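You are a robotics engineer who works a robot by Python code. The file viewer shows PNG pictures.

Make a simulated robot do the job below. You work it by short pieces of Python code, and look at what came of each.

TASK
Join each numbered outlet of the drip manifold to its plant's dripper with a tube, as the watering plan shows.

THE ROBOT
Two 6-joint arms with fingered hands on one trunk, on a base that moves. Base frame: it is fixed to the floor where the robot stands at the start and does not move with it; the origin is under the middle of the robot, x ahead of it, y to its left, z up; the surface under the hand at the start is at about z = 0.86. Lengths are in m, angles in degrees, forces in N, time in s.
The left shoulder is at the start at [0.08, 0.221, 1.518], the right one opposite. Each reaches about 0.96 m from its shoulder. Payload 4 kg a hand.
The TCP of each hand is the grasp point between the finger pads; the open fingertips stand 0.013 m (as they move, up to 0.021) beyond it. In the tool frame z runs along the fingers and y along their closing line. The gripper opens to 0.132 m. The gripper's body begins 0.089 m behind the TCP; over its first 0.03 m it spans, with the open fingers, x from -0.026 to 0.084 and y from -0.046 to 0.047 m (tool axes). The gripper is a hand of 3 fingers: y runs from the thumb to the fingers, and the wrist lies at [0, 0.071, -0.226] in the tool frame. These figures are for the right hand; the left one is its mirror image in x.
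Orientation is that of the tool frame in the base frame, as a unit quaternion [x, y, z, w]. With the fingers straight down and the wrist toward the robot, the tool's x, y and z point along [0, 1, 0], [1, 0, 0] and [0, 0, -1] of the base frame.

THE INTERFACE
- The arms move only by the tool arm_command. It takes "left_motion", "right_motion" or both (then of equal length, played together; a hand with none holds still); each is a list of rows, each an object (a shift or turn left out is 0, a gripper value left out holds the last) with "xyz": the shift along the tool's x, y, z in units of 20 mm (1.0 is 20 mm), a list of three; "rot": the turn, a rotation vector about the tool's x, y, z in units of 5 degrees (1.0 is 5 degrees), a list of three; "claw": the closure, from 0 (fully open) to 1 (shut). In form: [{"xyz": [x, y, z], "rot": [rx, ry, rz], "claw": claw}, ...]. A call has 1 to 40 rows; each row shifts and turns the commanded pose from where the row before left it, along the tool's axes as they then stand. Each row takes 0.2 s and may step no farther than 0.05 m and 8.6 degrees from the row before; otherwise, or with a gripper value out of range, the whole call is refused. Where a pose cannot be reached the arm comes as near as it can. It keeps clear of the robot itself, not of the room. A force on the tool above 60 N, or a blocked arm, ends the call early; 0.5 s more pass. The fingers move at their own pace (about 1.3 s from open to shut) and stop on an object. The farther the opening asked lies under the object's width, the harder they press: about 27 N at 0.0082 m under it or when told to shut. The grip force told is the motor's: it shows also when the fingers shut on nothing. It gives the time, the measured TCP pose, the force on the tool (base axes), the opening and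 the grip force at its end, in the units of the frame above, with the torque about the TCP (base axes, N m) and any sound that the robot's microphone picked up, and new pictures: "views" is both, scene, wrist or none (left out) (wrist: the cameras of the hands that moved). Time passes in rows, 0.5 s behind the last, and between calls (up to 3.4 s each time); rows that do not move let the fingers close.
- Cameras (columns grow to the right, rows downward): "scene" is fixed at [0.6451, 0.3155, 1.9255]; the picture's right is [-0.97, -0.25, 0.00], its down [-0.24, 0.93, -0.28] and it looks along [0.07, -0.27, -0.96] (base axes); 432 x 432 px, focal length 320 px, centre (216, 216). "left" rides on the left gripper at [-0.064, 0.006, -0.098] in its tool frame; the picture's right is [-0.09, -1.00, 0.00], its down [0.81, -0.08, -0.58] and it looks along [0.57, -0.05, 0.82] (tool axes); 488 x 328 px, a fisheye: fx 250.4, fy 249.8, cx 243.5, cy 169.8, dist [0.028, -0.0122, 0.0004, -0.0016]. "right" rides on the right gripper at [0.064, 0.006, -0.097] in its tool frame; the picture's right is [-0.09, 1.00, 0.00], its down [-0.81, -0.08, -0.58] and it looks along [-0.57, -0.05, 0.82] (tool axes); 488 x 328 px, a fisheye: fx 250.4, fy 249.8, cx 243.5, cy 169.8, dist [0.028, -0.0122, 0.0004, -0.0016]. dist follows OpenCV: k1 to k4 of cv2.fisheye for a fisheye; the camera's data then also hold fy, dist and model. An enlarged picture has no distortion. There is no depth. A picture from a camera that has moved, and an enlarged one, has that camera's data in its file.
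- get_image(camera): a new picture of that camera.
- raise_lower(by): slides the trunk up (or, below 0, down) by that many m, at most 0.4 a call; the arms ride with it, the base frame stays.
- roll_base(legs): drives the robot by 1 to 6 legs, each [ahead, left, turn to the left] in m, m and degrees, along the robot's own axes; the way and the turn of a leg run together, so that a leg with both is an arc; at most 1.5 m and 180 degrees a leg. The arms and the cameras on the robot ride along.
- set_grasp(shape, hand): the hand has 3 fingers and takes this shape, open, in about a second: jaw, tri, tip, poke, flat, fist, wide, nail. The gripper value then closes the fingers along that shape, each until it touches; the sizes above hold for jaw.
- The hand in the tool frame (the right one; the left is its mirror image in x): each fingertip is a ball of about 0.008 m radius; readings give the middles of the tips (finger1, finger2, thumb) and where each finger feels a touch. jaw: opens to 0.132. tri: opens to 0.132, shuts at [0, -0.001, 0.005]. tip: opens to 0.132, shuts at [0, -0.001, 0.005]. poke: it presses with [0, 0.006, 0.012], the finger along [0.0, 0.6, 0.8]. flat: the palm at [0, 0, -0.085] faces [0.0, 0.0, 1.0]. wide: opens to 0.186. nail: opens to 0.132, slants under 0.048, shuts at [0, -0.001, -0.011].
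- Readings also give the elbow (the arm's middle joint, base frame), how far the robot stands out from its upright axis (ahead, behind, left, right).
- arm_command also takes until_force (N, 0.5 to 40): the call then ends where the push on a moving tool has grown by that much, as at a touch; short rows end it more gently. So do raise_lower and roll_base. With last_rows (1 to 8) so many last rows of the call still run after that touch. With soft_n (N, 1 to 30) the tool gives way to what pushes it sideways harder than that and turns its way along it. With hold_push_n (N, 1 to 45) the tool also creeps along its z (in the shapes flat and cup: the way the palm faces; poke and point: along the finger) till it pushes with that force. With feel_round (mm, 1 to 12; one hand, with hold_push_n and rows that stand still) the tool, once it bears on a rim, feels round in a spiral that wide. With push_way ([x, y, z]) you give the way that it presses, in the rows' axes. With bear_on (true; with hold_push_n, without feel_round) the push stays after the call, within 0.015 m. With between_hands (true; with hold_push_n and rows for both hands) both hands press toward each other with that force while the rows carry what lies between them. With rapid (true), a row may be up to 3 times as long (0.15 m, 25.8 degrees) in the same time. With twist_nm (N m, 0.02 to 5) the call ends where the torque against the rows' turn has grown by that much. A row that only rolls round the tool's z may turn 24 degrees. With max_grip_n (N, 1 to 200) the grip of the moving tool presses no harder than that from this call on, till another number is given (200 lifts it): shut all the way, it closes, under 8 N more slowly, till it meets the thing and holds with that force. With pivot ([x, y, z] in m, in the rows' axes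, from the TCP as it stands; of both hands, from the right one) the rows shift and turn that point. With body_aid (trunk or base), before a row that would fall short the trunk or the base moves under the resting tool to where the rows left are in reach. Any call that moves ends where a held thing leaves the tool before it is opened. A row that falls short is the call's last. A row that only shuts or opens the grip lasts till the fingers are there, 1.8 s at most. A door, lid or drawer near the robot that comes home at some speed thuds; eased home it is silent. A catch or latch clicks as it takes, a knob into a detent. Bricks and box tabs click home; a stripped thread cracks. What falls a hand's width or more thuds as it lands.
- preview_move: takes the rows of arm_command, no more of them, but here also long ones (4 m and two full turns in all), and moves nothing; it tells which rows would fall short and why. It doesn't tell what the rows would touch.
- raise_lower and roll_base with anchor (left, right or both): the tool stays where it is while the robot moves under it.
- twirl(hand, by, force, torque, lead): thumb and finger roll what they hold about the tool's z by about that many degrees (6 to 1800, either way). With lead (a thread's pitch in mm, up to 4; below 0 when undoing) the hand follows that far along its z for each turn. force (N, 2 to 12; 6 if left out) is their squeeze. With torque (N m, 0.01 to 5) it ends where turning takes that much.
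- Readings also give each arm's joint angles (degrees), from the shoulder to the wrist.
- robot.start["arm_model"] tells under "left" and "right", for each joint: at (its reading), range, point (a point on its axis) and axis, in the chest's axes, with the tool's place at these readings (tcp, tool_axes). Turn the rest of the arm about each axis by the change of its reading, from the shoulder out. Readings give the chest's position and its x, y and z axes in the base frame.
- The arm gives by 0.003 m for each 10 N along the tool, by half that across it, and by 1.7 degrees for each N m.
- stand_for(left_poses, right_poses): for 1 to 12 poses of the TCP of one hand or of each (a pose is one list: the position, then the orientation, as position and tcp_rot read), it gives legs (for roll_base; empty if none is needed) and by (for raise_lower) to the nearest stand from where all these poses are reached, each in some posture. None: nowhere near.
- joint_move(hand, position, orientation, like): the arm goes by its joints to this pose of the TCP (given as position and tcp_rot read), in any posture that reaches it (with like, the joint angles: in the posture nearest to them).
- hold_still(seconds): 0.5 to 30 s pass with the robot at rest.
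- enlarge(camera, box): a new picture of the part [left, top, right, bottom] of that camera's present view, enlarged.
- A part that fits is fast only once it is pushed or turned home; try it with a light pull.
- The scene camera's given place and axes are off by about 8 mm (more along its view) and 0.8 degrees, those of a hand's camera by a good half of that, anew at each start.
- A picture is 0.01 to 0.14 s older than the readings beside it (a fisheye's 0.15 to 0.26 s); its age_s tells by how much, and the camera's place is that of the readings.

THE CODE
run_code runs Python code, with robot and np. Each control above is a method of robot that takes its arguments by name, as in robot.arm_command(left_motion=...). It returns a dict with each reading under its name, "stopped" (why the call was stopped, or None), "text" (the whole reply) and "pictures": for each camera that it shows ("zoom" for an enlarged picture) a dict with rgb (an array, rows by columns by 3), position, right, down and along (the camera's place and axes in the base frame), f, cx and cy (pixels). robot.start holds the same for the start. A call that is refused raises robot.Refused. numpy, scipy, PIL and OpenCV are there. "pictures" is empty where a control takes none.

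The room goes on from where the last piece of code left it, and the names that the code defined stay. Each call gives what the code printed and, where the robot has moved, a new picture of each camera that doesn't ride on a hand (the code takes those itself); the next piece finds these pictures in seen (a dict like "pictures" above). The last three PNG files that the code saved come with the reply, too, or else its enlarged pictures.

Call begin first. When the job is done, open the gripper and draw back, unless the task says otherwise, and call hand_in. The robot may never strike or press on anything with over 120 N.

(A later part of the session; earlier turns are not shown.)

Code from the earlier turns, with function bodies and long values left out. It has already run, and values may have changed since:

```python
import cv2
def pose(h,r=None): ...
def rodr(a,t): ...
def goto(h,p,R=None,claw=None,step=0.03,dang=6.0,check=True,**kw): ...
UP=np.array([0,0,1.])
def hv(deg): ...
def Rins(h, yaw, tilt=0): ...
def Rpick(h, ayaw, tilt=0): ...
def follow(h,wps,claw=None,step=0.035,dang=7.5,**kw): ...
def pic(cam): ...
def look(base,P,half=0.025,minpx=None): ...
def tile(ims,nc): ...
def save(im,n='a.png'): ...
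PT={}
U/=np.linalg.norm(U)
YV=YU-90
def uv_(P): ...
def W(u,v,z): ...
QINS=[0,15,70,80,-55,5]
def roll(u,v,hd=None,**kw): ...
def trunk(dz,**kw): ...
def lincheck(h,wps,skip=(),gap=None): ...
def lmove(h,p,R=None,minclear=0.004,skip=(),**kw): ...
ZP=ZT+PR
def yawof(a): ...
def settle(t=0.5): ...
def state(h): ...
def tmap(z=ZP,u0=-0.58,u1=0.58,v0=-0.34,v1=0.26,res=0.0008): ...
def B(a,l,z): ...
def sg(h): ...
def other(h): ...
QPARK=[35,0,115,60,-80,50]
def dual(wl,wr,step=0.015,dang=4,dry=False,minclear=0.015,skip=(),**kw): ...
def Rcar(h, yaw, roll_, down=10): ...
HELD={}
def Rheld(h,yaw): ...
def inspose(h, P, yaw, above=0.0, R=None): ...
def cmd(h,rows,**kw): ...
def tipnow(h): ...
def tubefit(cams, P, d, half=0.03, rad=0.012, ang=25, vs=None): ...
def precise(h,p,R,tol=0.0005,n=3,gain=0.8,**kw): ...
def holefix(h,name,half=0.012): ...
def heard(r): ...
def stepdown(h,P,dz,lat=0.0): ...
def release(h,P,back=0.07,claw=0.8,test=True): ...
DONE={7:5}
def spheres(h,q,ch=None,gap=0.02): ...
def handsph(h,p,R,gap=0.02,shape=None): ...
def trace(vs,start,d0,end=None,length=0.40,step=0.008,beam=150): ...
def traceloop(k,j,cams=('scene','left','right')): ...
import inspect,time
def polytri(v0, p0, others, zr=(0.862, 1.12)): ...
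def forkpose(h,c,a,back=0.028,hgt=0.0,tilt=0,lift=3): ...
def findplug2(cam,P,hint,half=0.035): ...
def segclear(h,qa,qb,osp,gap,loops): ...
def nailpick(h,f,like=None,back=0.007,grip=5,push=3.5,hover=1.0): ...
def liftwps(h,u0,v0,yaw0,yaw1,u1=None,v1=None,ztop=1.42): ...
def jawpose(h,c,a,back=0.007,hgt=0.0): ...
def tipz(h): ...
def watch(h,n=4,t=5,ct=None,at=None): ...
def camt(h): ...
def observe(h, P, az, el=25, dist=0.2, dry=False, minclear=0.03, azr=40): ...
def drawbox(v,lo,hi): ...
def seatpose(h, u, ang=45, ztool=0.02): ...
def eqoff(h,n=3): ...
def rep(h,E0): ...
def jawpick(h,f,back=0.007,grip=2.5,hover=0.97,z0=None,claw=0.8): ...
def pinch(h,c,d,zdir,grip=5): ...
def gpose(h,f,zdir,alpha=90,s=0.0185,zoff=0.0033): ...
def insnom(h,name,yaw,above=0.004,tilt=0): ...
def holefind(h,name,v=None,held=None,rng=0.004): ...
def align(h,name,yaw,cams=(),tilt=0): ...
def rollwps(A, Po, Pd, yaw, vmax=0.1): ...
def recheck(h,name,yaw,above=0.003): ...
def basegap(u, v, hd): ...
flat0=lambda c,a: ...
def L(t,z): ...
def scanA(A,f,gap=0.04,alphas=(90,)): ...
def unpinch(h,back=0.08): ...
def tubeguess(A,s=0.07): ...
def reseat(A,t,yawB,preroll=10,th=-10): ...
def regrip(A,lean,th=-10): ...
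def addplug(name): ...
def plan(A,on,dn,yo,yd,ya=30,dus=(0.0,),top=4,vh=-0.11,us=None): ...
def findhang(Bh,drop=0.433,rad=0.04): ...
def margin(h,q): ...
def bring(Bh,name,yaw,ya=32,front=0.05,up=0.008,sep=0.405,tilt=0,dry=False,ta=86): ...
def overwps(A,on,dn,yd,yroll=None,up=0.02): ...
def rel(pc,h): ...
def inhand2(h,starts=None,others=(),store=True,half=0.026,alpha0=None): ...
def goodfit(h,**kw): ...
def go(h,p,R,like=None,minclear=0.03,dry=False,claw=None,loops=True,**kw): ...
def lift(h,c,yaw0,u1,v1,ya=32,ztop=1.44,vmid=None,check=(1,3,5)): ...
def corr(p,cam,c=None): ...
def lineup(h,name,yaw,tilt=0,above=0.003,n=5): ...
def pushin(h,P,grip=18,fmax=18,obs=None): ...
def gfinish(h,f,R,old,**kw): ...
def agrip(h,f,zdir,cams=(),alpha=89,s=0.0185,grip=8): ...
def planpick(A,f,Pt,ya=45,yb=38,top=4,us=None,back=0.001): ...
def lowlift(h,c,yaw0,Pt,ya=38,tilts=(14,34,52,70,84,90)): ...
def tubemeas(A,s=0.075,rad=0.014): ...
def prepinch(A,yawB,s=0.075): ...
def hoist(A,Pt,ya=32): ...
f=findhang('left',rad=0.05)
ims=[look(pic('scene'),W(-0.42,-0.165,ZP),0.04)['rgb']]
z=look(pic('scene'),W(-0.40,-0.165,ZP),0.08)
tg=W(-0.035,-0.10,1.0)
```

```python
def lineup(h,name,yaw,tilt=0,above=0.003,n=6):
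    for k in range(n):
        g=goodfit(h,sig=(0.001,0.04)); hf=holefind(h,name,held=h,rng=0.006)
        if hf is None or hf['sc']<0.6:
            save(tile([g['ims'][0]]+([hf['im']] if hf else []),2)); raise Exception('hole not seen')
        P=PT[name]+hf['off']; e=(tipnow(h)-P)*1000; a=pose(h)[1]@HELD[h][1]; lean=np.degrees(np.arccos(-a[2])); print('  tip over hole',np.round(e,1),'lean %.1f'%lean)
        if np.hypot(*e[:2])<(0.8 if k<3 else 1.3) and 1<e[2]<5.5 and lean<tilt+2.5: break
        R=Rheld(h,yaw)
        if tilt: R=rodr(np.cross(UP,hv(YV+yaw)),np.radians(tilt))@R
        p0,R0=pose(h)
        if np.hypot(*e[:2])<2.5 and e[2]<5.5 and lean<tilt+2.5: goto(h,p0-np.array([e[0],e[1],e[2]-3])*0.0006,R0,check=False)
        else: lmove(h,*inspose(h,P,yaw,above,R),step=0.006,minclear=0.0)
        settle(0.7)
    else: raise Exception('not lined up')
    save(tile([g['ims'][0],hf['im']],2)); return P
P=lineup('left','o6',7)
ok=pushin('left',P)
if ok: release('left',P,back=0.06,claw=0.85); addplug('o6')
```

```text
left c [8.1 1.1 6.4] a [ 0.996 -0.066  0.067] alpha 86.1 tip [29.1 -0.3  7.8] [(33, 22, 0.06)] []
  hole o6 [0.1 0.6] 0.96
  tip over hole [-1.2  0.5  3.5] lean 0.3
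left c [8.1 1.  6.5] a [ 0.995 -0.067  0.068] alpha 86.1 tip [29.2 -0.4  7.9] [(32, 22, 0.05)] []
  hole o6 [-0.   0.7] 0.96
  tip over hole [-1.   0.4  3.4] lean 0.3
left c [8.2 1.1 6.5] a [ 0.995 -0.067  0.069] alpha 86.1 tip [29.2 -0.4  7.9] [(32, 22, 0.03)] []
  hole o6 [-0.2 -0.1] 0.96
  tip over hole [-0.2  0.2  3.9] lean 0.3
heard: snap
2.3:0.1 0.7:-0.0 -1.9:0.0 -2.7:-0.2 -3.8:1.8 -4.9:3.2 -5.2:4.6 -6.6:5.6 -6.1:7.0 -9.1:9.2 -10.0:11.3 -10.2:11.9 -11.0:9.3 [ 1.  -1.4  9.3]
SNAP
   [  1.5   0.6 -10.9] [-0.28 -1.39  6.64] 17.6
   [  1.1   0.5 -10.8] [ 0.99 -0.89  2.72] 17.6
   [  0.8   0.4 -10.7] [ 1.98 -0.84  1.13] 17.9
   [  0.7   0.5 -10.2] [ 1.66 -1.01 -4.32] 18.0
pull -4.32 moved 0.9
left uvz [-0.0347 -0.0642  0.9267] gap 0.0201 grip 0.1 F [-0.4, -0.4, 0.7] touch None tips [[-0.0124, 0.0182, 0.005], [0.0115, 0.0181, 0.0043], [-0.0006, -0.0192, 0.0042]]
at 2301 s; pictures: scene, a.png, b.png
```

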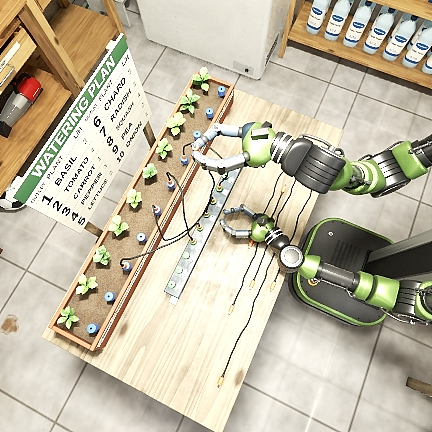

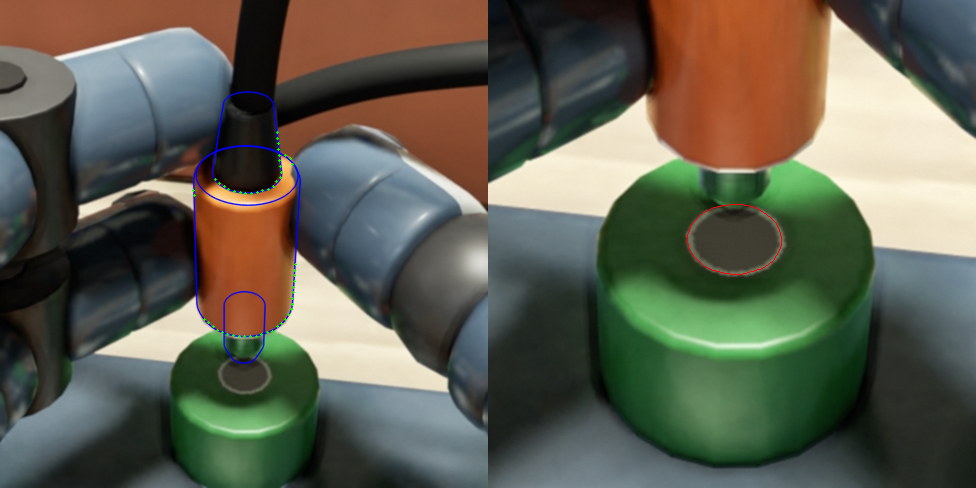

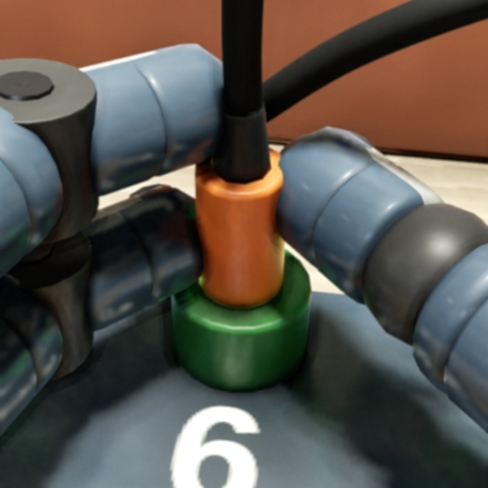

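```python
lmove('left',W(-0.03,-0.12,0.97),Rins('left',YV+0,0)); lmove('left',W(0.05,-0.13,1.03),Rins('left',YV-15,0),claw=0.0,max_grip_n=200)
A='right'; wps=[(W(-0.08,0.02,1.315),Rcar(A,30,30,0)),(W(-0.145,0.04,1.285),Rcar(A,30,60,0)),(W(-0.215,0.06,1.245),Rcar(A,30,90,0)),(W(-0.27,0.08,1.185),Rcar(A,30,120,0)),(W(-0.285,0.10,1.12),Rcar(A,30,150,0))]
pe,Re=inspose(A,PT['d8'],30,0.02); wps+=[(pe-hv(YV+30)*0.02+UP*0.035-U*0.015,Re),(pe,Re)]
print([round(np.linalg.norm(p-PT['o6']-UP*0.032),3) for p,R in wps],lincheck(A,wps))
follow(A,wps[:5],step=0.012,dang=4,until_force=4); state(A)
ims=[look(pic('left'),W(-0.15,0.06,1.08),0.18)['rgb']]
follow(A,wps[5:],step=0.01,dang=4); print(eqoff(A)); settle(1); state(A)
save(tile(ims+[look(pic('left'),W(-0.15,0.06,1.08),0.18)['rgb'],cv2.resize(look(pic('scene'),W(-0.15,0.06,1.03),0.18)['rgb'],(488,488))],3),'b.png')
P=lineup(A,'d8',30)
```

```text
[np.float64(0.383), np.float64(0.37), np.float64(0.367), np.float64(0.358), np.float64(0.333), np.float64(0.296), np.float64(0.269)] ((0.0284, 'fing', 'plants'), 26, array([ -4.,  31.,  57.,  89., -66.,  -1.]))
right uvz [-0.2851  0.0988  1.1229] gap 0.006 grip 8.1 F [0.6, 1.4, 0.6] touch [[0.0119, 0.0021, 0.0038], [-0.012, 0.0049, 0.005], [-0.0001, -0.0087, 0.0048]] tips [[0.0115, 0.0083, 0.0045], [-0.0116, 0.0114, 0.0051], [0.0002, -0.0129, 0.0036]]
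(np.float64(-0.141666666666667), array([-0.9667, -0.1333,  0.2667]))
right uvz [-0.2392  0.1252  1.0376] gap 0.006 grip 8.4 F [-0.16, -0.04, -0.14] touch [[0.0104, 0.0021, 0.0041], [-0.0128, 0.0044, 0.005], [0.0005, -0.0088, 0.0041]] tips [[0.0115, 0.0083, 0.0045], [-0.0116, 0.0114, 0.0051], [0.0002, -0.0129, 0.0036]]
right c [-7.6 -1.3  5.8] a [-0.999  0.009  0.039] alpha 87.8 tip [-28.6  -1.1   6.7] [(29, 16, 0.06)] []
  hole d8 [ 0.1 -0.8] 0.99
  tip over hole [-0.5  0.7 17.9] lean 1.0
right c [-7.7 -1.3  5.9] a [-0.999  0.01   0.032] alpha 88.2 tip [-28.8  -1.1   6.5] [(29, 15, 0.05)] []
  hole d8 [ 0.2 -0.5] 0.98
  tip over hole [0.3 0.8 3.7] lean 0.4
right c [-7.7 -1.3  6. ] a [-0.999  0.01   0.032] alpha 88.2 tip [-28.8  -1.1   6.6] [(32, 15, 0.01)] []
  hole d8 [-1.3 -1.4] 0.98
  tip over hole [-0.   0.6  2.3] lean 0.4
at 2328 s; pictures: scene, b.png, a.png
```

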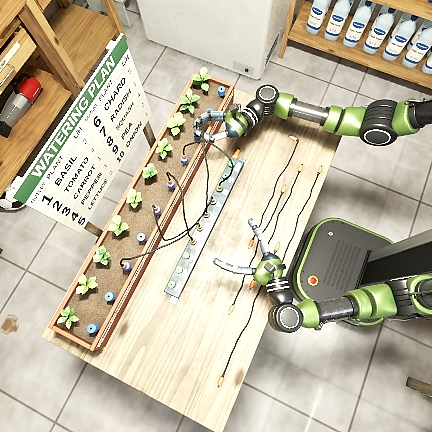

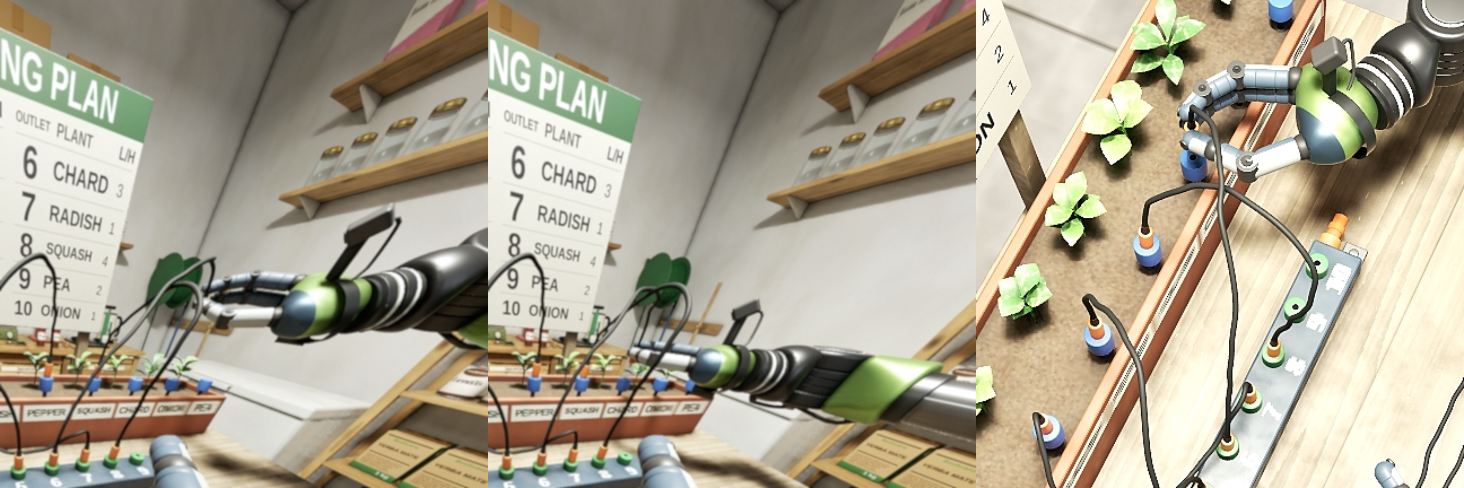

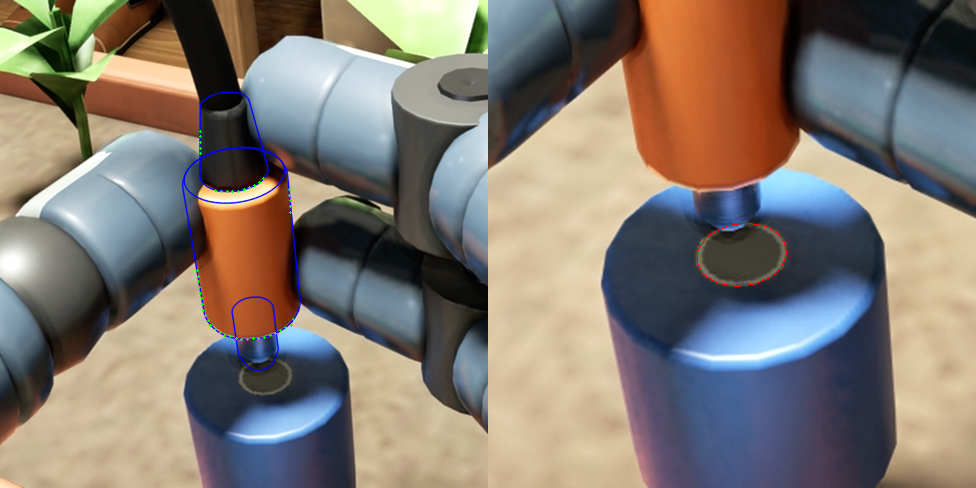

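```python
ok=pushin('right',P)
if ok:
    release('right',P,back=0.06,claw=0.82); DONE[6]=8; addplug('d8')
    lmove('right',W(-0.40,-0.08,1.06),Rins('right',YV+15,0),step=0.015)
    go('right',B(0.54,-0.42,1.15),Rins('right',YV+0,5),like=QPARK)
    go('left',B(0.54,0.42,1.15),Rins('left',YV+0,5),like=QPARK)
    save(tmap(),'map.png')
```

```text
1.0:-0.1 -0.7:-0.1 -2.3:-0.0 -3.4:1.0 -4.2:2.4 -5.1:3.4 -5.0:5.0 -6.6:6.5 -8.1:7.3 -7.5:8.6 -7.9:9.9 -9.1:11.7 -11.0:11.7 [-0.   0.6 11.7]
SNAP
   [  1.5   1.5 -10.9] [0.79 1.96 6.07] 18.1
   [  1.2   1.6 -10.7] [1.53 0.67 2.57] 18.2
   [  1.1   1.6 -10.6] [1.83 0.51 1.02] 17.6
   [  1.4   2.5 -11.2] [ 1.98  0.48 -1.32] 18.0
   [  1.4   2.5 -10.7] [ 1.13  0.64 -7.61] 18.9
pull -7.61 moved 0.2
right uvz [-0.2704  0.0744  1.013 ] gap 0.0251 grip 0.1 F [0.0, 0.1, 0.0] touch None tips [[0.0123, 0.0202, 0.0045], [-0.0113, 0.0203, 0.0043], [0.0003, -0.0211, 0.0049]]
right [ 13  -8 112  85 -69  15] -> [ 49   1 121  86 -91  36] 0 vias, clear>= 0.03 range [-0.65 -0.15  1.07] [-0.43 -0.08  1.15]
left [ 34  -8 107  90 -90   9] -> [ 49   2 120  86 -91  36] 0 vias, clear>= 0.03 range [ 0.07 -0.14  1.05] [ 0.19 -0.13  1.15]
at 2362 s; pictures: scene, b.png, map.png
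```

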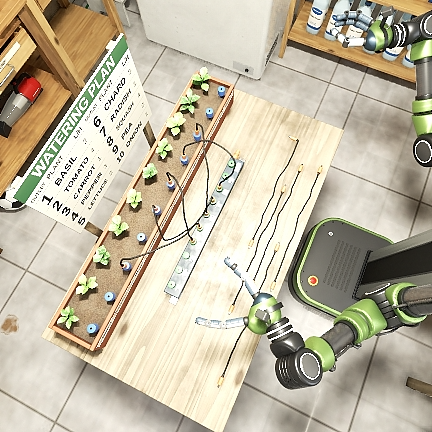

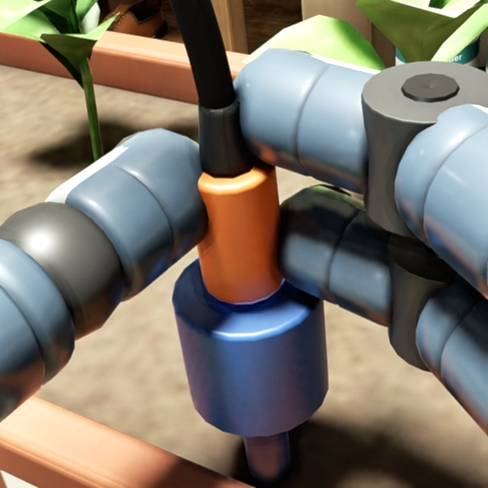

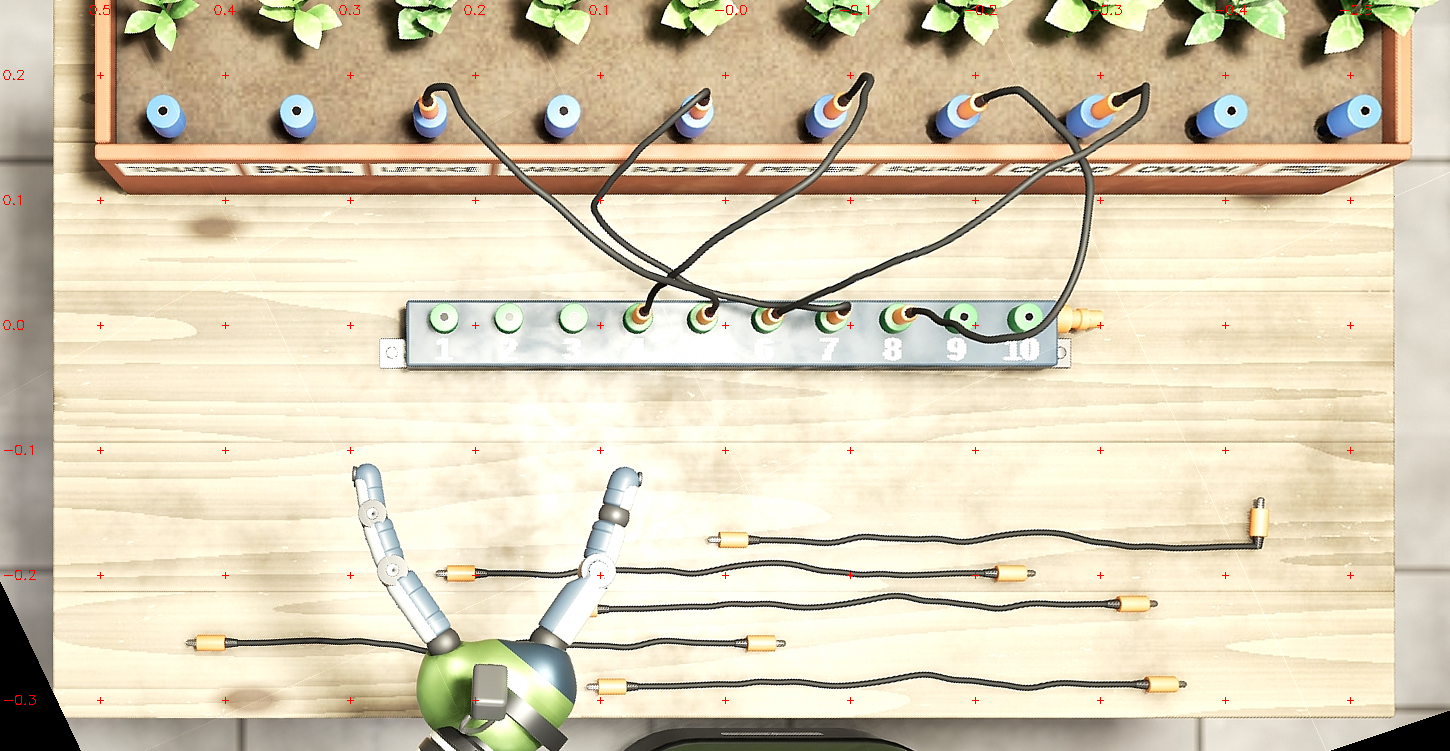

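```python
LOOPS=[([-0.25,-0.06,0.9],[0.26,0.14,1.19])]
f=findplug2('scene',W(0.21,-0.197,ZP),U); fP=f
o=planpick('right',f,W(0.15,-0.19,1.13),38,42,top=4)
```

```text
plug [ 0.2117 -0.1985  0.8655] 90.2 [(83, 20, 0.0)]
(23.9, 0.162, -0.81, -0.02, [[-30, 26, 56, -25, -49, -139, 0.186], [-30, 25, 76, -21, -66, -147, 0.286], [-21, -6, 102, -79, -24, -11, 0.218], [-4, 7, 76, 91, -78, -7, 0.136], [4, -2, 87, 90, -86, -5, 0.142]])
(23.4, 0.162, -0.78, 0.04, [[-32, 25, 48, -31, -42, -131, 0.185], [-32, 20, 72, -23, -59, -142, 0.286], [-23, -9, 96, -101, -26, 13, 0.218], [-4, 6, 68, 94, -78, -17, 0.137], [4, -4, 79, 91, -86, -15, 0.143]])
(22.3, 0.112, -0.84, -0.08, [[-33, 35, 52, -25, -55, -138, 0.186], [-33, 35, 69, -22, -70, -146, 0.282], [-27, 2, 104, -66, -32, -27, 0.219], [3, 11, 82, 90, -85, 3, 0.136], [11, 2, 92, 90, -93, 5, 0.141]])
(22.3, 0.112, -0.84, -0.14, [[-33, 34, 63, -23, -64, -143, 0.186], [-33, 37, 76, -21, -78, -149, 0.249], [-27, 4, 111, -53, -37, -42, 0.221], [3, 11, 91, 89, -85, 13, 0.136], [11, 3, 101, 91, -93, 14, 0.141]])
at 2362 s; pictures: 3709_zoom.png
```

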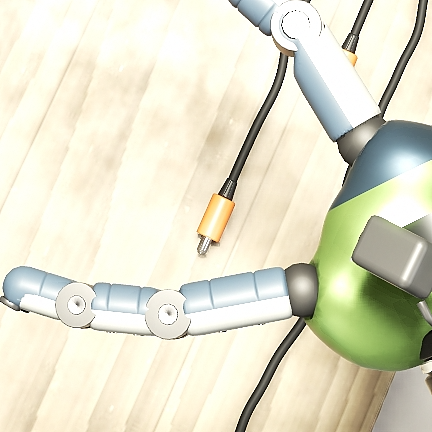

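```python
roll(-0.225,-0.81); roll(0.13,-0.81); trunk(-0.07)
def pickup(A,f,Pt,ya=38,yb=42):
    s=sg(A); g=jawpick(A,f,back=0.001); u0=uv_(f['c'])[0]
    Ptop=Pt+U*s*0.045+UP*0.01
    lowlift(A,f['c'],(yawof(f['a'])-YV+180)%360-180,Ptop,ya,tilts=(14,32,50,66,80,86)); lmove(A,Pt,Rpick(A,YV+s*ya,90),step=0.008,dang=2); print(eqoff(A,2))
    HELD[A]=(np.array([-s*0.0005,0,0.007]),np.array([-s,-0.03,0.0]))
    return prepinch(A,YV-s*yb)
t=pickup('right',fP,W(0.15,-0.195,1.13))
```

```text
base [ -0.232  -0.805  -0.126 -10.   ]
base [  0.125  -0.807  -0.127 -10.   ]
right [ 49   1 123  86 -91  36] -> [ -33   29   77  -22  -72 -146] 0 vias, clear>= 0.03 range [-0.29 -0.26  0.97] [ 0.21 -0.12  1.21]
plug [ 0.2114 -0.1984  0.8656] 90.0 [(78, 26, 0.01)]
tips [ 9.8 10.4 10.5] [-0.18, 0.16, 1.84]
offset 0.9499999999999997 [1.8667 0.5333 0.7   ]
right c [-0.9  0.5  8.9] a [-0.999  0.021 -0.028] alpha 91.6 tip [-22.    0.9   8.3] [(35, 27, 0.05)] []
((0.021, 'tip', 'table'), 27, array([-33.,   0., 109., -60., -41., -38.]))
1 1.5 [2.1  0.35 1.75]
3 1.4 [2.05 1.   1.3 ]
5 2.2 [1.85 1.95 2.45]
(np.float64(2.0125), array([1.9 , 1.45, 2.35]))
left [ 50   2 121  87 -92  36] -> [  9  -2  96  90 -92   4] 0 vias, clear>= 0.018 range [ 0.21 -0.26  1.06] [ 0.53 -0.22  1.19]
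tube [ 0.1584 -0.186   1.0753] [ 0.14  0.02 -0.99] 0.9
[ 0.1612 -0.1856  1.0555]
at 2415 s; pictures: scene, a.png
```

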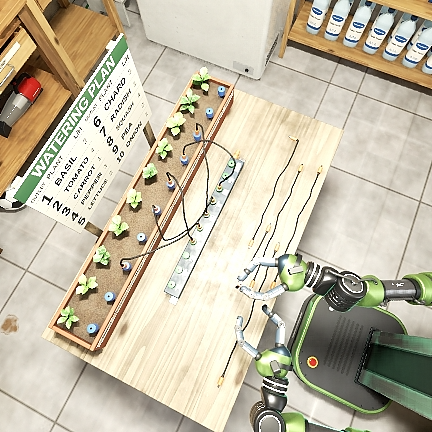

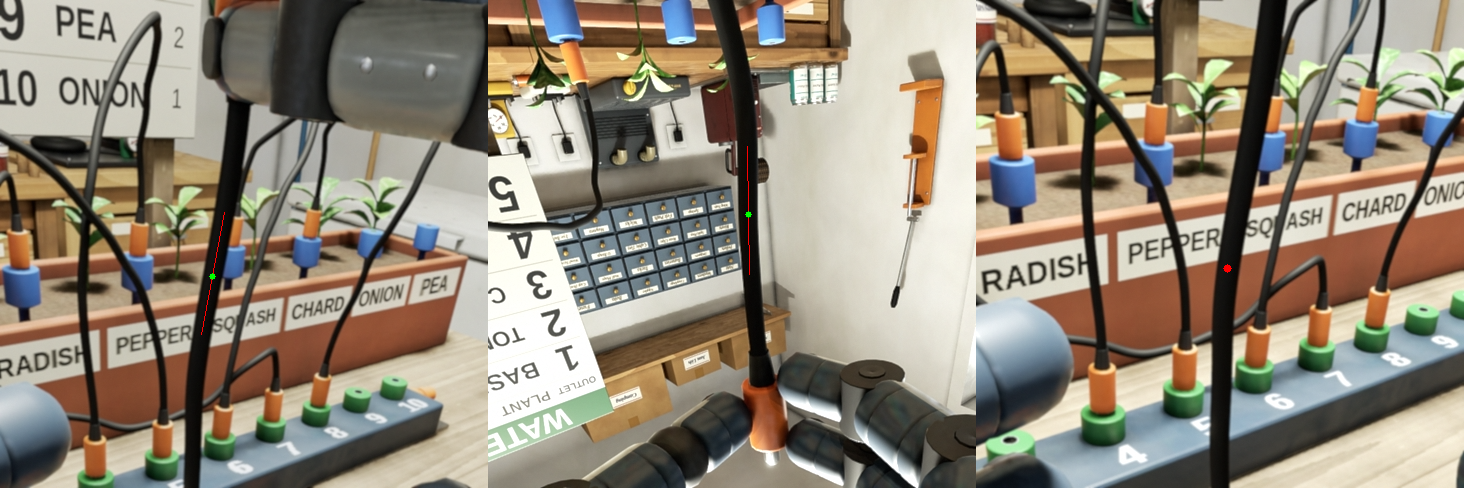

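```python
def vert(t,k=0.6): t=dict(t); t['a']=t['a']*(1-k)-UP*k; t['a']/=np.linalg.norm(t['a']); return t
g=reseat('right',vert(t),YV-42,preroll=10,th=-5)
unpinch('left',0.07); print(eqoff('right'))
plan('right','o10','d9',-5,30,dus=(0.0,),vh=-0.08,top=4)
```

```text
hands (0.034, 'thumb', 'cam')
 pinch spread 16.8 3.5 (np.float64(1.975), array([1.6333, 1.4   , 2.4333]))
hang [ 0.1535 -0.1986  1.1293] axis [-0.098 -0.182  0.978] [(74, 35, 0.03)] [] 82 422
 plug in tool [1.1 5.  0.1] [-0.98  0.04 -0.2 ]
  fit [ 0.1535 -0.1987  1.1292] [-0.097 -0.185  0.978] [71] []
  [ -31.   -4.   99. -100.  -39.   12.] (0.013, 'fing', 'thumb') ((0.1473, 'cam', 'table'), 34, array([ -31.,   -4.,   99., -100.,  -39.,   12.]))
  fit [ 0.1519 -0.1991  1.1291] [-0.099 -0.201  0.975] [78] []
  left to go (tool mm) [-0.5 -0.6 -0.7]
  touch z-offsets [-1.9 -2.8  0.4] mean -1.0
right uvz [ 0.1505 -0.202   1.1202] gap 0.0073 grip 8.6 F [0.24, 0.11, -0.11] touch [[0.011, 0.0035, 0.0033], [-0.0102, 0.007, 0.0043], [-0.0003, -0.0062, 0.0033]] tips [[0.0123, 0.0096, 0.0052], [-0.0112, 0.0126, 0.0047], [0.0002, -0.0133, 0.0037]]
right c [-8.1  0.4  4.1] a [-1.    -0.015  0.013] alpha 89.3 tip [-29.2   0.1   4.4] [(40, 23, 0.09)] []
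 unpinch gaps (0.017, 'thumb', 'fing') (0.026, 'thumb', 'fing')
(np.float64(-1.0833333333333333), array([-1.9667, -1.1   , -0.6333]))
0.0 (23.6, -0.375, -0.69, -0.12, [[3, 3, 79, 98, -48, -12, 0.019], [-40, 35, 105, -56, -68, -60, 0.203], [10, -7, 100, 89, -65, 3, 0.081], [-47, 41, 117, -58, -81, -74, 0.23], [-9, 36, 44, 95, -62, -11, 0.105]])
0.0 (23.5, -0.475, -0.66, -0.12, [[19, 1, 81, 94, -64, -9, 0.018], [-50, 41, 93, -66, -71, -51, 0.223], [27, -6, 99, 90, -82, 3, 0.081], [-57, 46, 104, -69, -82, -65, 0.252], [-19, 35, 46, 97, -51, -11, 0.105]])
0.0 (23.3, -0.325, -0.69, -0.12, [[-4, 3, 79, 100, -41, -13, 0.019], [-35, 32, 111, -50, -68, -65, 0.191], [1, -8, 100, 88, -56, 3, 0.081], [-42, 39, 124, -52, -82, -79, 0.216], [-4, 35, 46, 94, -66, -10, 0.105]])
0.0 (23.1, -0.425, -0.66, -0.12, [[11, -1, 83, 95, -56, -10, 0.018], [-46, 37, 102, -62, -71, -57, 0.204], [19, -9, 102, 89, -74, 3, 0.081], [-54, 43, 113, -65, -82, -71, 0.234], [-14, 32, 52, 94, -56, -8, 0.105]])
at 2453 s; pictures: scene, b.png, a.png
```

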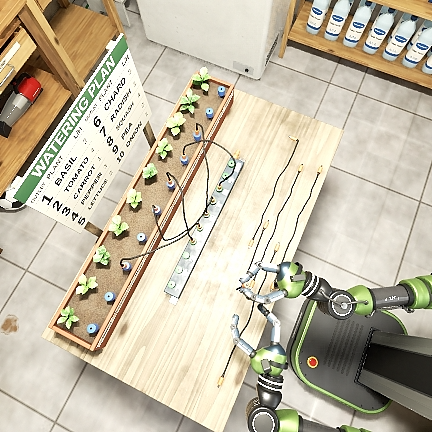

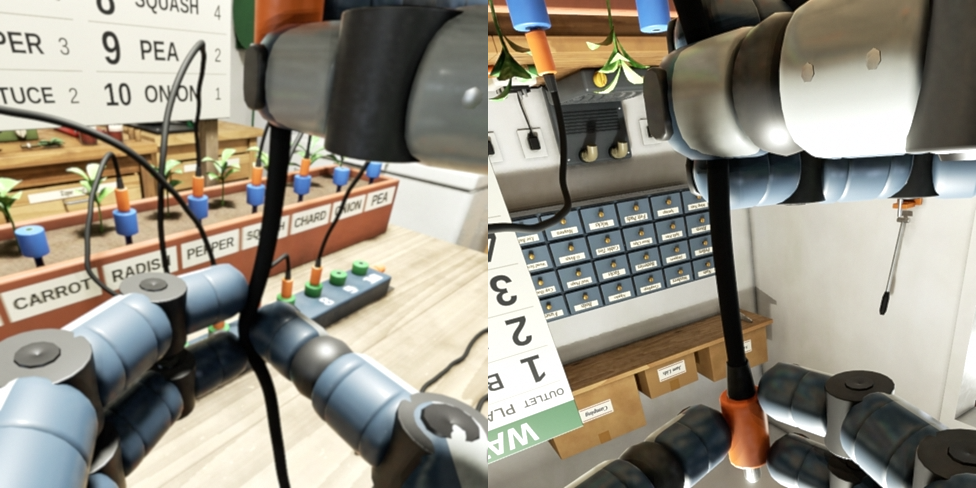

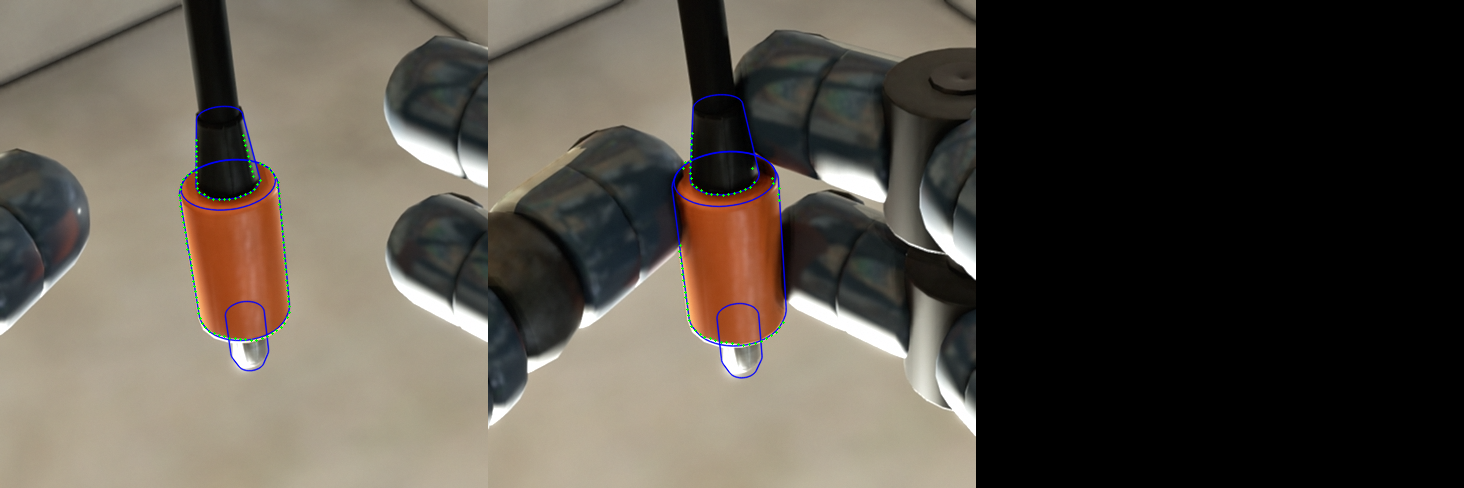

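```python
hoist('right',W(0.14,-0.205,1.44))
roll(-0.39,-0.81); trunk(-0.11,anchor='right'); roll(-0.39,-0.69)
lmove('right',W(-0.33,-0.095,1.43),Rpick('right',YV+32,88),step=0.006); lmove('left',W(-0.21,-0.15,1.03),Rins('left',YV-12,0)); settle(3)
f=findhang('left',rad=0.05)
```

```text
left [ 10  -1  92  93 -91   7] -> [ 12 -14 106  89 -64   2] 0 vias, clear>= 0.009 range [ 0.22 -0.24  1.04] [ 0.29 -0.24  1.05]
((0.1691, 'cam', 'table'), 12, array([-30.,  27., 135., -39., -78., -80.]))
(np.float64(-0.9750000000000001), array([-2.1, -0.2, -0.8]))
base [ -0.391  -0.807  -0.07  -10.   ]
base [ -0.388  -0.693  -0.108 -10.2  ]
hang [-0.335  -0.1026  0.9985] axis [ 0.024 -0.024 -0.999] [(46, 34, 0.01), (63, 6, 0.26)] [ 0.6 -0.4] 71 284
at 2482 s; pictures: scene, b.png
```

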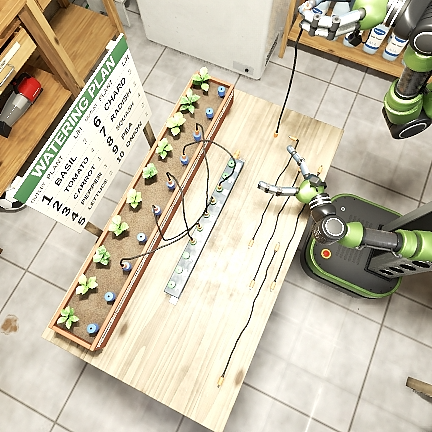

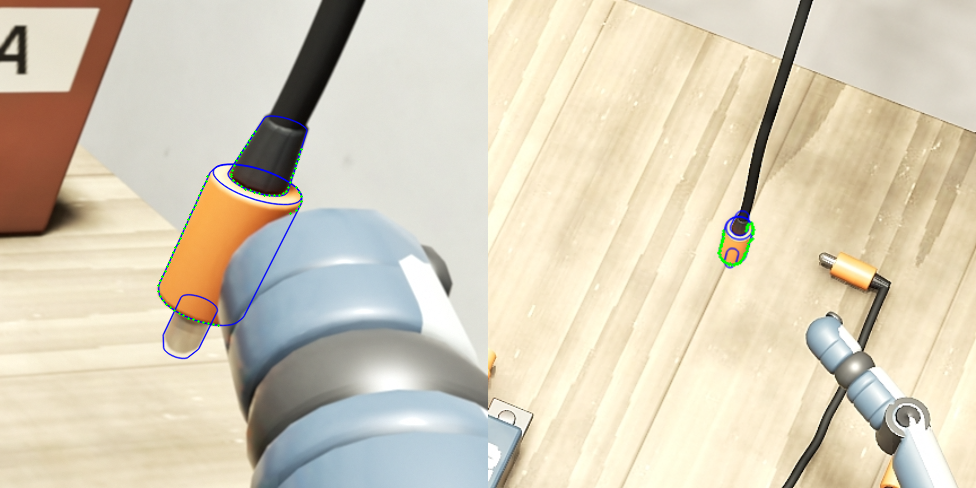

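```python
g=agrip('left',f,hv(YV-15),alpha=88.5)
lmove('right',pose('left')[0]+UP*0.412,Rpick('right',YV+32,88),step=0.006,dang=2)
bring('left','o10',-3,ya=32,ta=88); settle(1)
P=lineup('left','o10',-3)
```

```text
left [ 15 -18 112  88 -68   5] -> [  0 -18 111  84 -55   8] 0 vias, clear>= 0.03 range [-0.29 -0.15  1.01] [-0.23 -0.15  1.03]
  fit [-0.3342 -0.1011  0.9989] [ 0.025 -0.038 -0.999] [76] []
  fit [-0.3345 -0.1022  0.9973] [ 0.014 -0.037 -0.999] [76] []
  left to go (tool mm) [ 1.1 -0.6 -1.5]
  fit [-0.3351 -0.1014  0.9976] [ 0.013 -0.038 -0.999] [76] []
  left to go (tool mm) [ 0.4  0.2 -0.4]
  touch z-offsets [-0.2 -0.5  1. ] mean 0.3
left uvz [-0.334  -0.1064  1.0057] gap 0.0069 grip 8.4 F [0.12, -0.12, -0.23] touch [[-0.0112, 0.0049, 0.0035], [0.0109, 0.0059, 0.006], [0.001, -0.0061, 0.0044]] tips [[-0.012, 0.0111, 0.0051], [0.0119, 0.011, 0.0065], [0.0001, -0.0129, 0.0041]]
left c [7.7 0.3 6.4] a [ 0.993 -0.103  0.061] alpha 86.5 tip [28.6 -1.9  7.6] [(36, 22, 0.06)] []
clear (0.0149, 'tip', 'manifold', 'left') hands (0.168, 'elbow', 'elbow') margin 15 rows 25 [  3.   2.  81.  87. -46.  -4.] [-40.  33. 104. -56. -64. -57.]
left c [7.6 0.3 6.4] a [ 0.992 -0.099  0.082] alpha 85.3 tip [28.5 -1.8  8.1] [(33, 21, 0.05)] []
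  hole o10 [ 1.9 -0.3] 0.96
  tip over hole [-1.4  3.   9.3] lean 1.1
left c [7.7 0.4 6.4] a [ 0.992 -0.099  0.077] alpha 85.6 tip [28.6 -1.7  8. ] [(34, 21, 0.05)] []
  hole o10 [ 5.7 -1.7] 0.81
  tip over hole [-3.6  0.8  0.6] lean 0.4
left c [7.6 0.4 6.4] a [ 0.992 -0.099  0.08 ] alpha 85.4 tip [28.5 -1.7  8.1] [(33, 21, 0.06)] []
  hole o10 [0.2 0.7] 0.62
  tip over hole [ 5.2 -2.   3.8] lean 0.3
left c [7.5 0.4 6.3] a [ 0.992 -0.101  0.079] alpha 85.5 tip [28.5 -1.8  8. ] [(33, 21, 0.05)] []
  hole o10 [ 0.9 -0.3] 0.81
  tip over hole [ 0.1 -0.   2.4] lean 0.2
at 2510 s; pictures: scene, a.png
```

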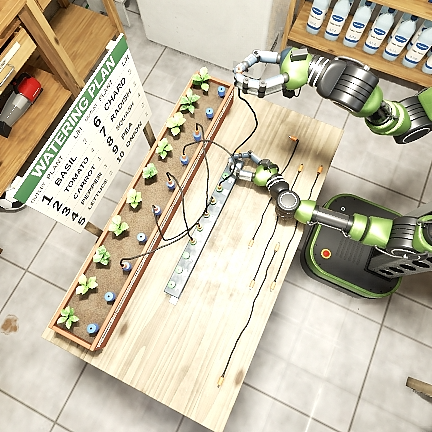

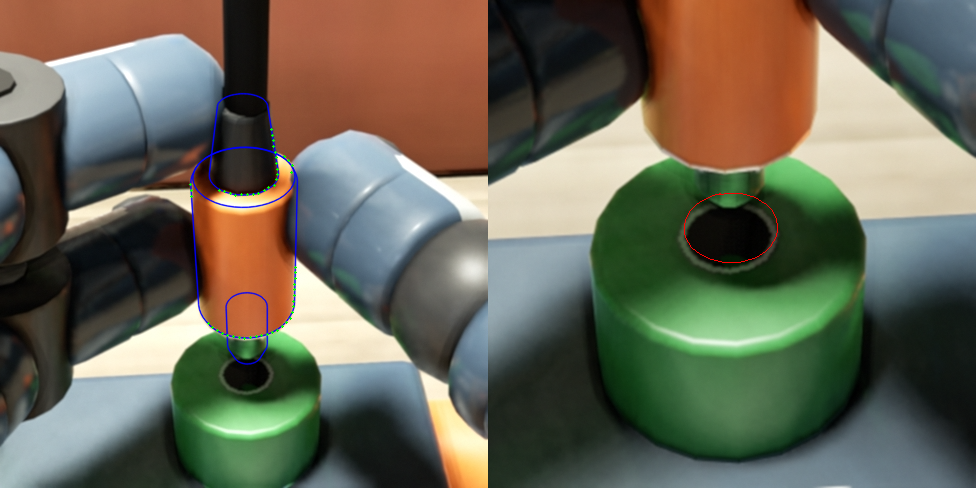

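```python
exec(inspect.getsource(holefind).replace('im.max(-1)+8)/0.22','im.max(-1)+30)/0.22'))
P=lineup('left','o10',-3)
ok=pushin('left',P)
if ok: release('left',P,back=0.07,claw=0.8); addplug('o10')
```

```text
left c [7.6 0.4 6.3] a [ 0.992 -0.1    0.08 ] alpha 85.4 tip [28.5 -1.8  8. ] [(34, 21, 0.06)] []
  hole o10 [ 0.8 -0.3] 0.83
  tip over hole [ 0.3 -0.   2.4] lean 0.2
heard: snap
1.4:-0.1 -0.5:-0.1 -0.8:-0.2 -3.1:1.7 -4.3:2.7 -5.2:3.6 -5.4:4.8 -7.2:7.2 -7.5:9.2 -7.9:10.5 -8.2:11.2 -11.3:9.0 [ 0.3 -0.9  9. ]
SNAP
   [ -0.5   0.8 -11.2] [-0.45 -1.15  6.3 ] 18.2
   [ -0.9   0.8 -10.9] [ 1.54 -0.59  1.84] 17.8
   [ -0.5   0.9 -11. ] [ 1.03 -2.4  -0.25] 18.3
   [ -0.3   0.9 -10.8] [ 0.58 -2.35 -0.13] 17.7
   [-0.4  2.  -9.5] [ 0.6  -1.18 -3.67] 18.0
pull -3.67 moved 1.9
left uvz [-0.2206 -0.0749  0.932 ] gap 0.0263 grip 0.1 F [0.3, -0.1, -0.6] touch None tips [[-0.0112, 0.021, 0.0053], [0.0126, 0.0205, 0.0053], [0.0001, -0.0232, 0.0032]]
at 2536 s; pictures: scene, a.png, b.png
```

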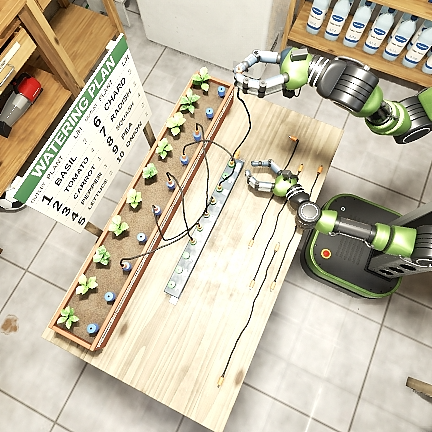

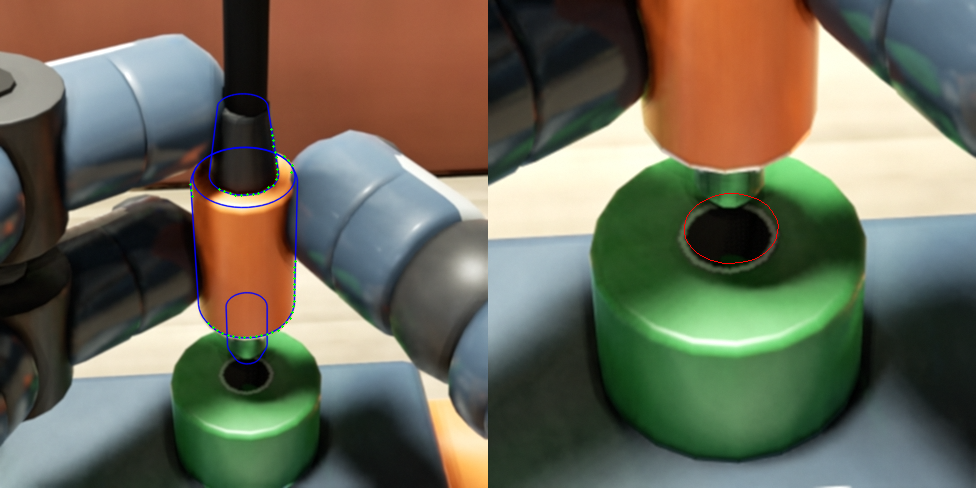

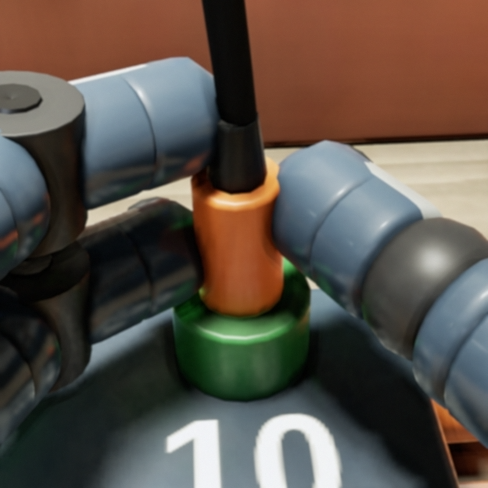

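```python
lmove('left',W(-0.16,-0.13,0.98),Rins('left',YV-5,0)); lmove('left',W(-0.08,-0.14,1.04),Rins('left',YV-15,0),claw=0.0,max_grip_n=200)
wps=overwps('right','o10','d9',30,33)
follow('right',wps,step=0.012,dang=4); print(eqoff('right')); settle(1)
P=lineup('right','d9',30)
ok=pushin('right',P)
if ok:
    release('right',P,back=0.06,claw=0.82); DONE[10]=9; addplug('d9')
    lmove('right',W(-0.48,-0.08,1.06),Rins('right',YV+15,0),step=0.015)
```

```text
[-0.2683  0.0417  1.3129] [-31.  35. 101. -34. -72. -42.] 0.0 0.381
[-0.3114  0.0834  1.2769] [-22.  37.  96. -10. -77. -28.] 0.0 0.361
[-0.3428  0.1     1.2269] [-15.  35.  91.  14. -78. -15.] 0.0 0.329
[-0.3455  0.1     1.1769] [-11.  33.  84.  37. -74.  -4.] 0.0 0.286
[-0.3373  0.1     1.1269] [-10.  32.  73.  62. -67.   2.] 0.0 0.242
[-0.3407  0.1091  1.0752] [ -9.  32.  59.  88. -61.   1.] 0.0 0.211
[-0.3307  0.1264  1.0402] [-10.  38.  42.  94. -60. -11.] 0.0 0.194
((0.028, 'fing', 'plants'), 37, array([-10.,  38.,  42.,  94., -60., -11.]))
seated (0.012, 'fing', 'd10') (0.0091, 'fing', 'd10') [-10.  43.  28. 100. -62. -22.]
(np.float64(-0.8083333333333333), array([-2.2333, -0.4   , -0.3   ]))
right c [-8.3  0.2  3.7] a [-1.    -0.028 -0.003] alpha 90.2 tip [-29.4  -0.4   3.7] [(34, 17, 0.06)] []
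  hole d9 [-0.7 -0.6] 0.99
  tip over hole [ 0.   1.6 16.8] lean 1.2
right c [-8.3  0.2  3.7] a [-1.    -0.025 -0.012] alpha 90.7 tip [-29.4  -0.3   3.4] [(34, 11, 0.03)] []
  hole d9 [-0.8 -0.6] 0.99
  tip over hole [0.4 0.1 2.9] lean 1.0
2.6:-0.1 0.5:-0.2 -1.0:-0.1 -2.3:-0.1 -3.7:0.5 -4.2:2.3 -5.6:3.5 -6.0:5.1 -5.2:7.6 -5.3:9.3 -5.4:11.3 -6.7:13.0 -6.1:14.0 -7.0:15.7 -9.4:17.0 -10.2:17.7 -10.4:19.0 [ 3.3  1.1 19. ]
no snap
at 2575 s; pictures: scene, a.png, b.png
```

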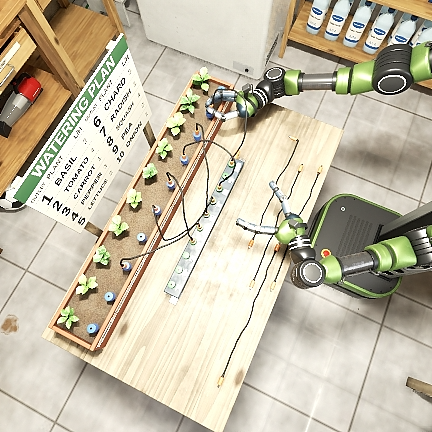

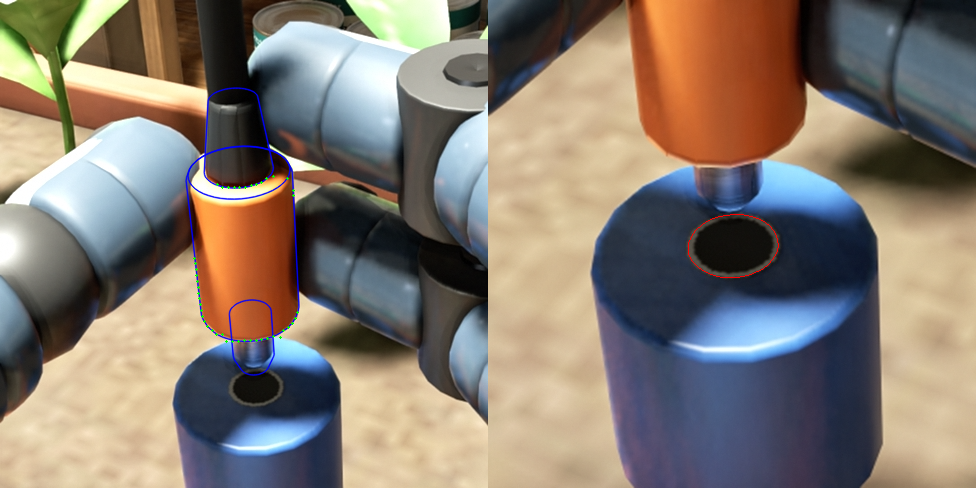

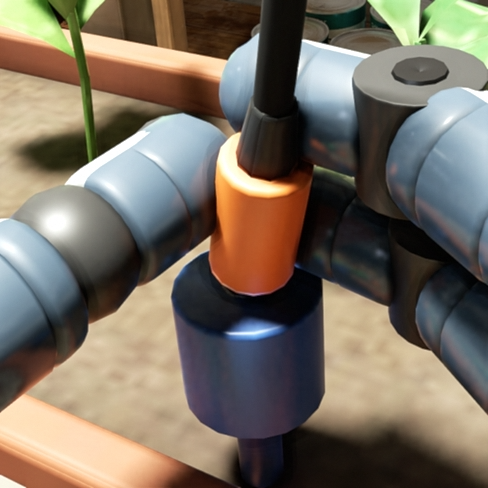

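```python
for i in range(8):
    e,F,s_=stepdown('right',P,-0.002)
    if F[2]<3: break
cmd('right',[{'claw':0.8},{}],max_grip_n=200); settle(1); state('right')
save(tile([look(pic(c),PT['d9']+UP*0.01,0.03)['rgb'] for c in ('right','left')],2))
```

```text
[  2.6   0.7 -10.3] [ 3.53  1.02 16.92] 18.7
   [  2.    0.3 -10.6] [ 4.43  1.17 12.11] 18.1
   [  2.2   0.3 -10.5] [ 3.54  1.93 10.8 ] 17.9
   [  1.9   0.1 -10.4] [4.49 2.57 7.39] 17.9
   [ 2.5  1.  -9.1] [4.55 2.47 3.44] 18.4
   [ 2.1  1.1 -8.6] [4.03 1.36 0.72] 18.1
right uvz [-0.3301  0.1275  1.0109] gap 0.0275 grip 0.1 F [0.09, 0.07, 0.17] touch None tips [[0.0119, 0.0211, 0.0047], [-0.0125, 0.0225, 0.0048], [-0.0003, -0.0221, 0.0035]]
at 2586 s; pictures: scene, a.png
```

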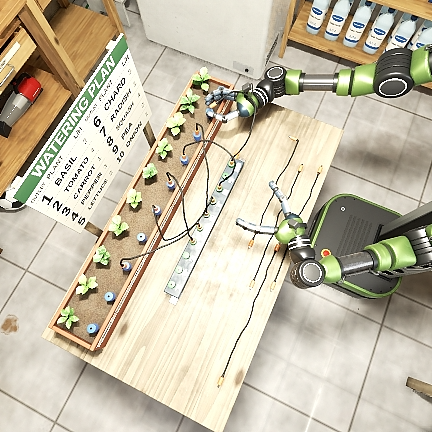

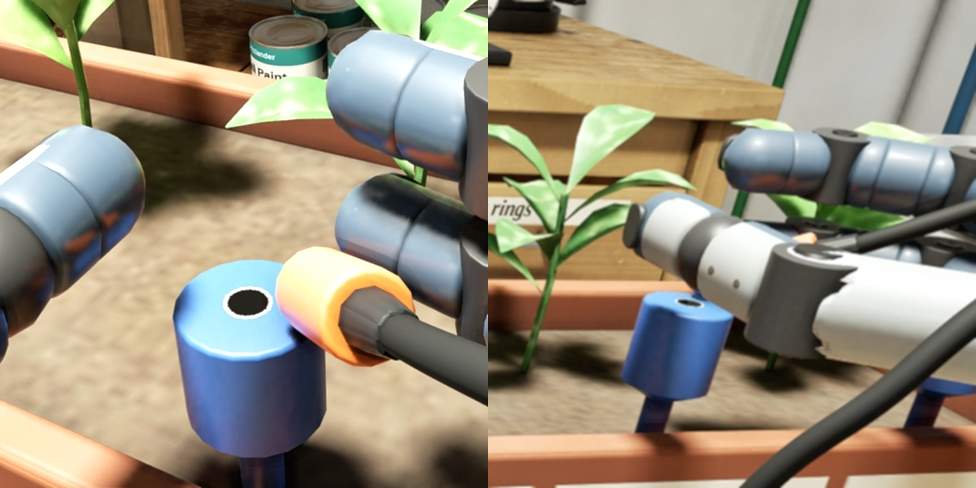

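```python
C=W(-0.33,0.06,1.02); pl,pr,ps=pic('left'),pic('right'),pic('scene')
zl,zs=look(pl,C,0.11),look(ps,C,0.13)
save(tile([cv2.resize(zl['rgb'],(700,700),interpolation=cv2.INTER_CUBIC),cv2.resize(zs['rgb'],(700,700),interpolation=cv2.INTER_CUBIC)],2)); save(cv2.resize(pr['rgb'],None,fx=2,fy=2),'b.png')
```

```text
at 2586 s; pictures: a.png, b.png
```

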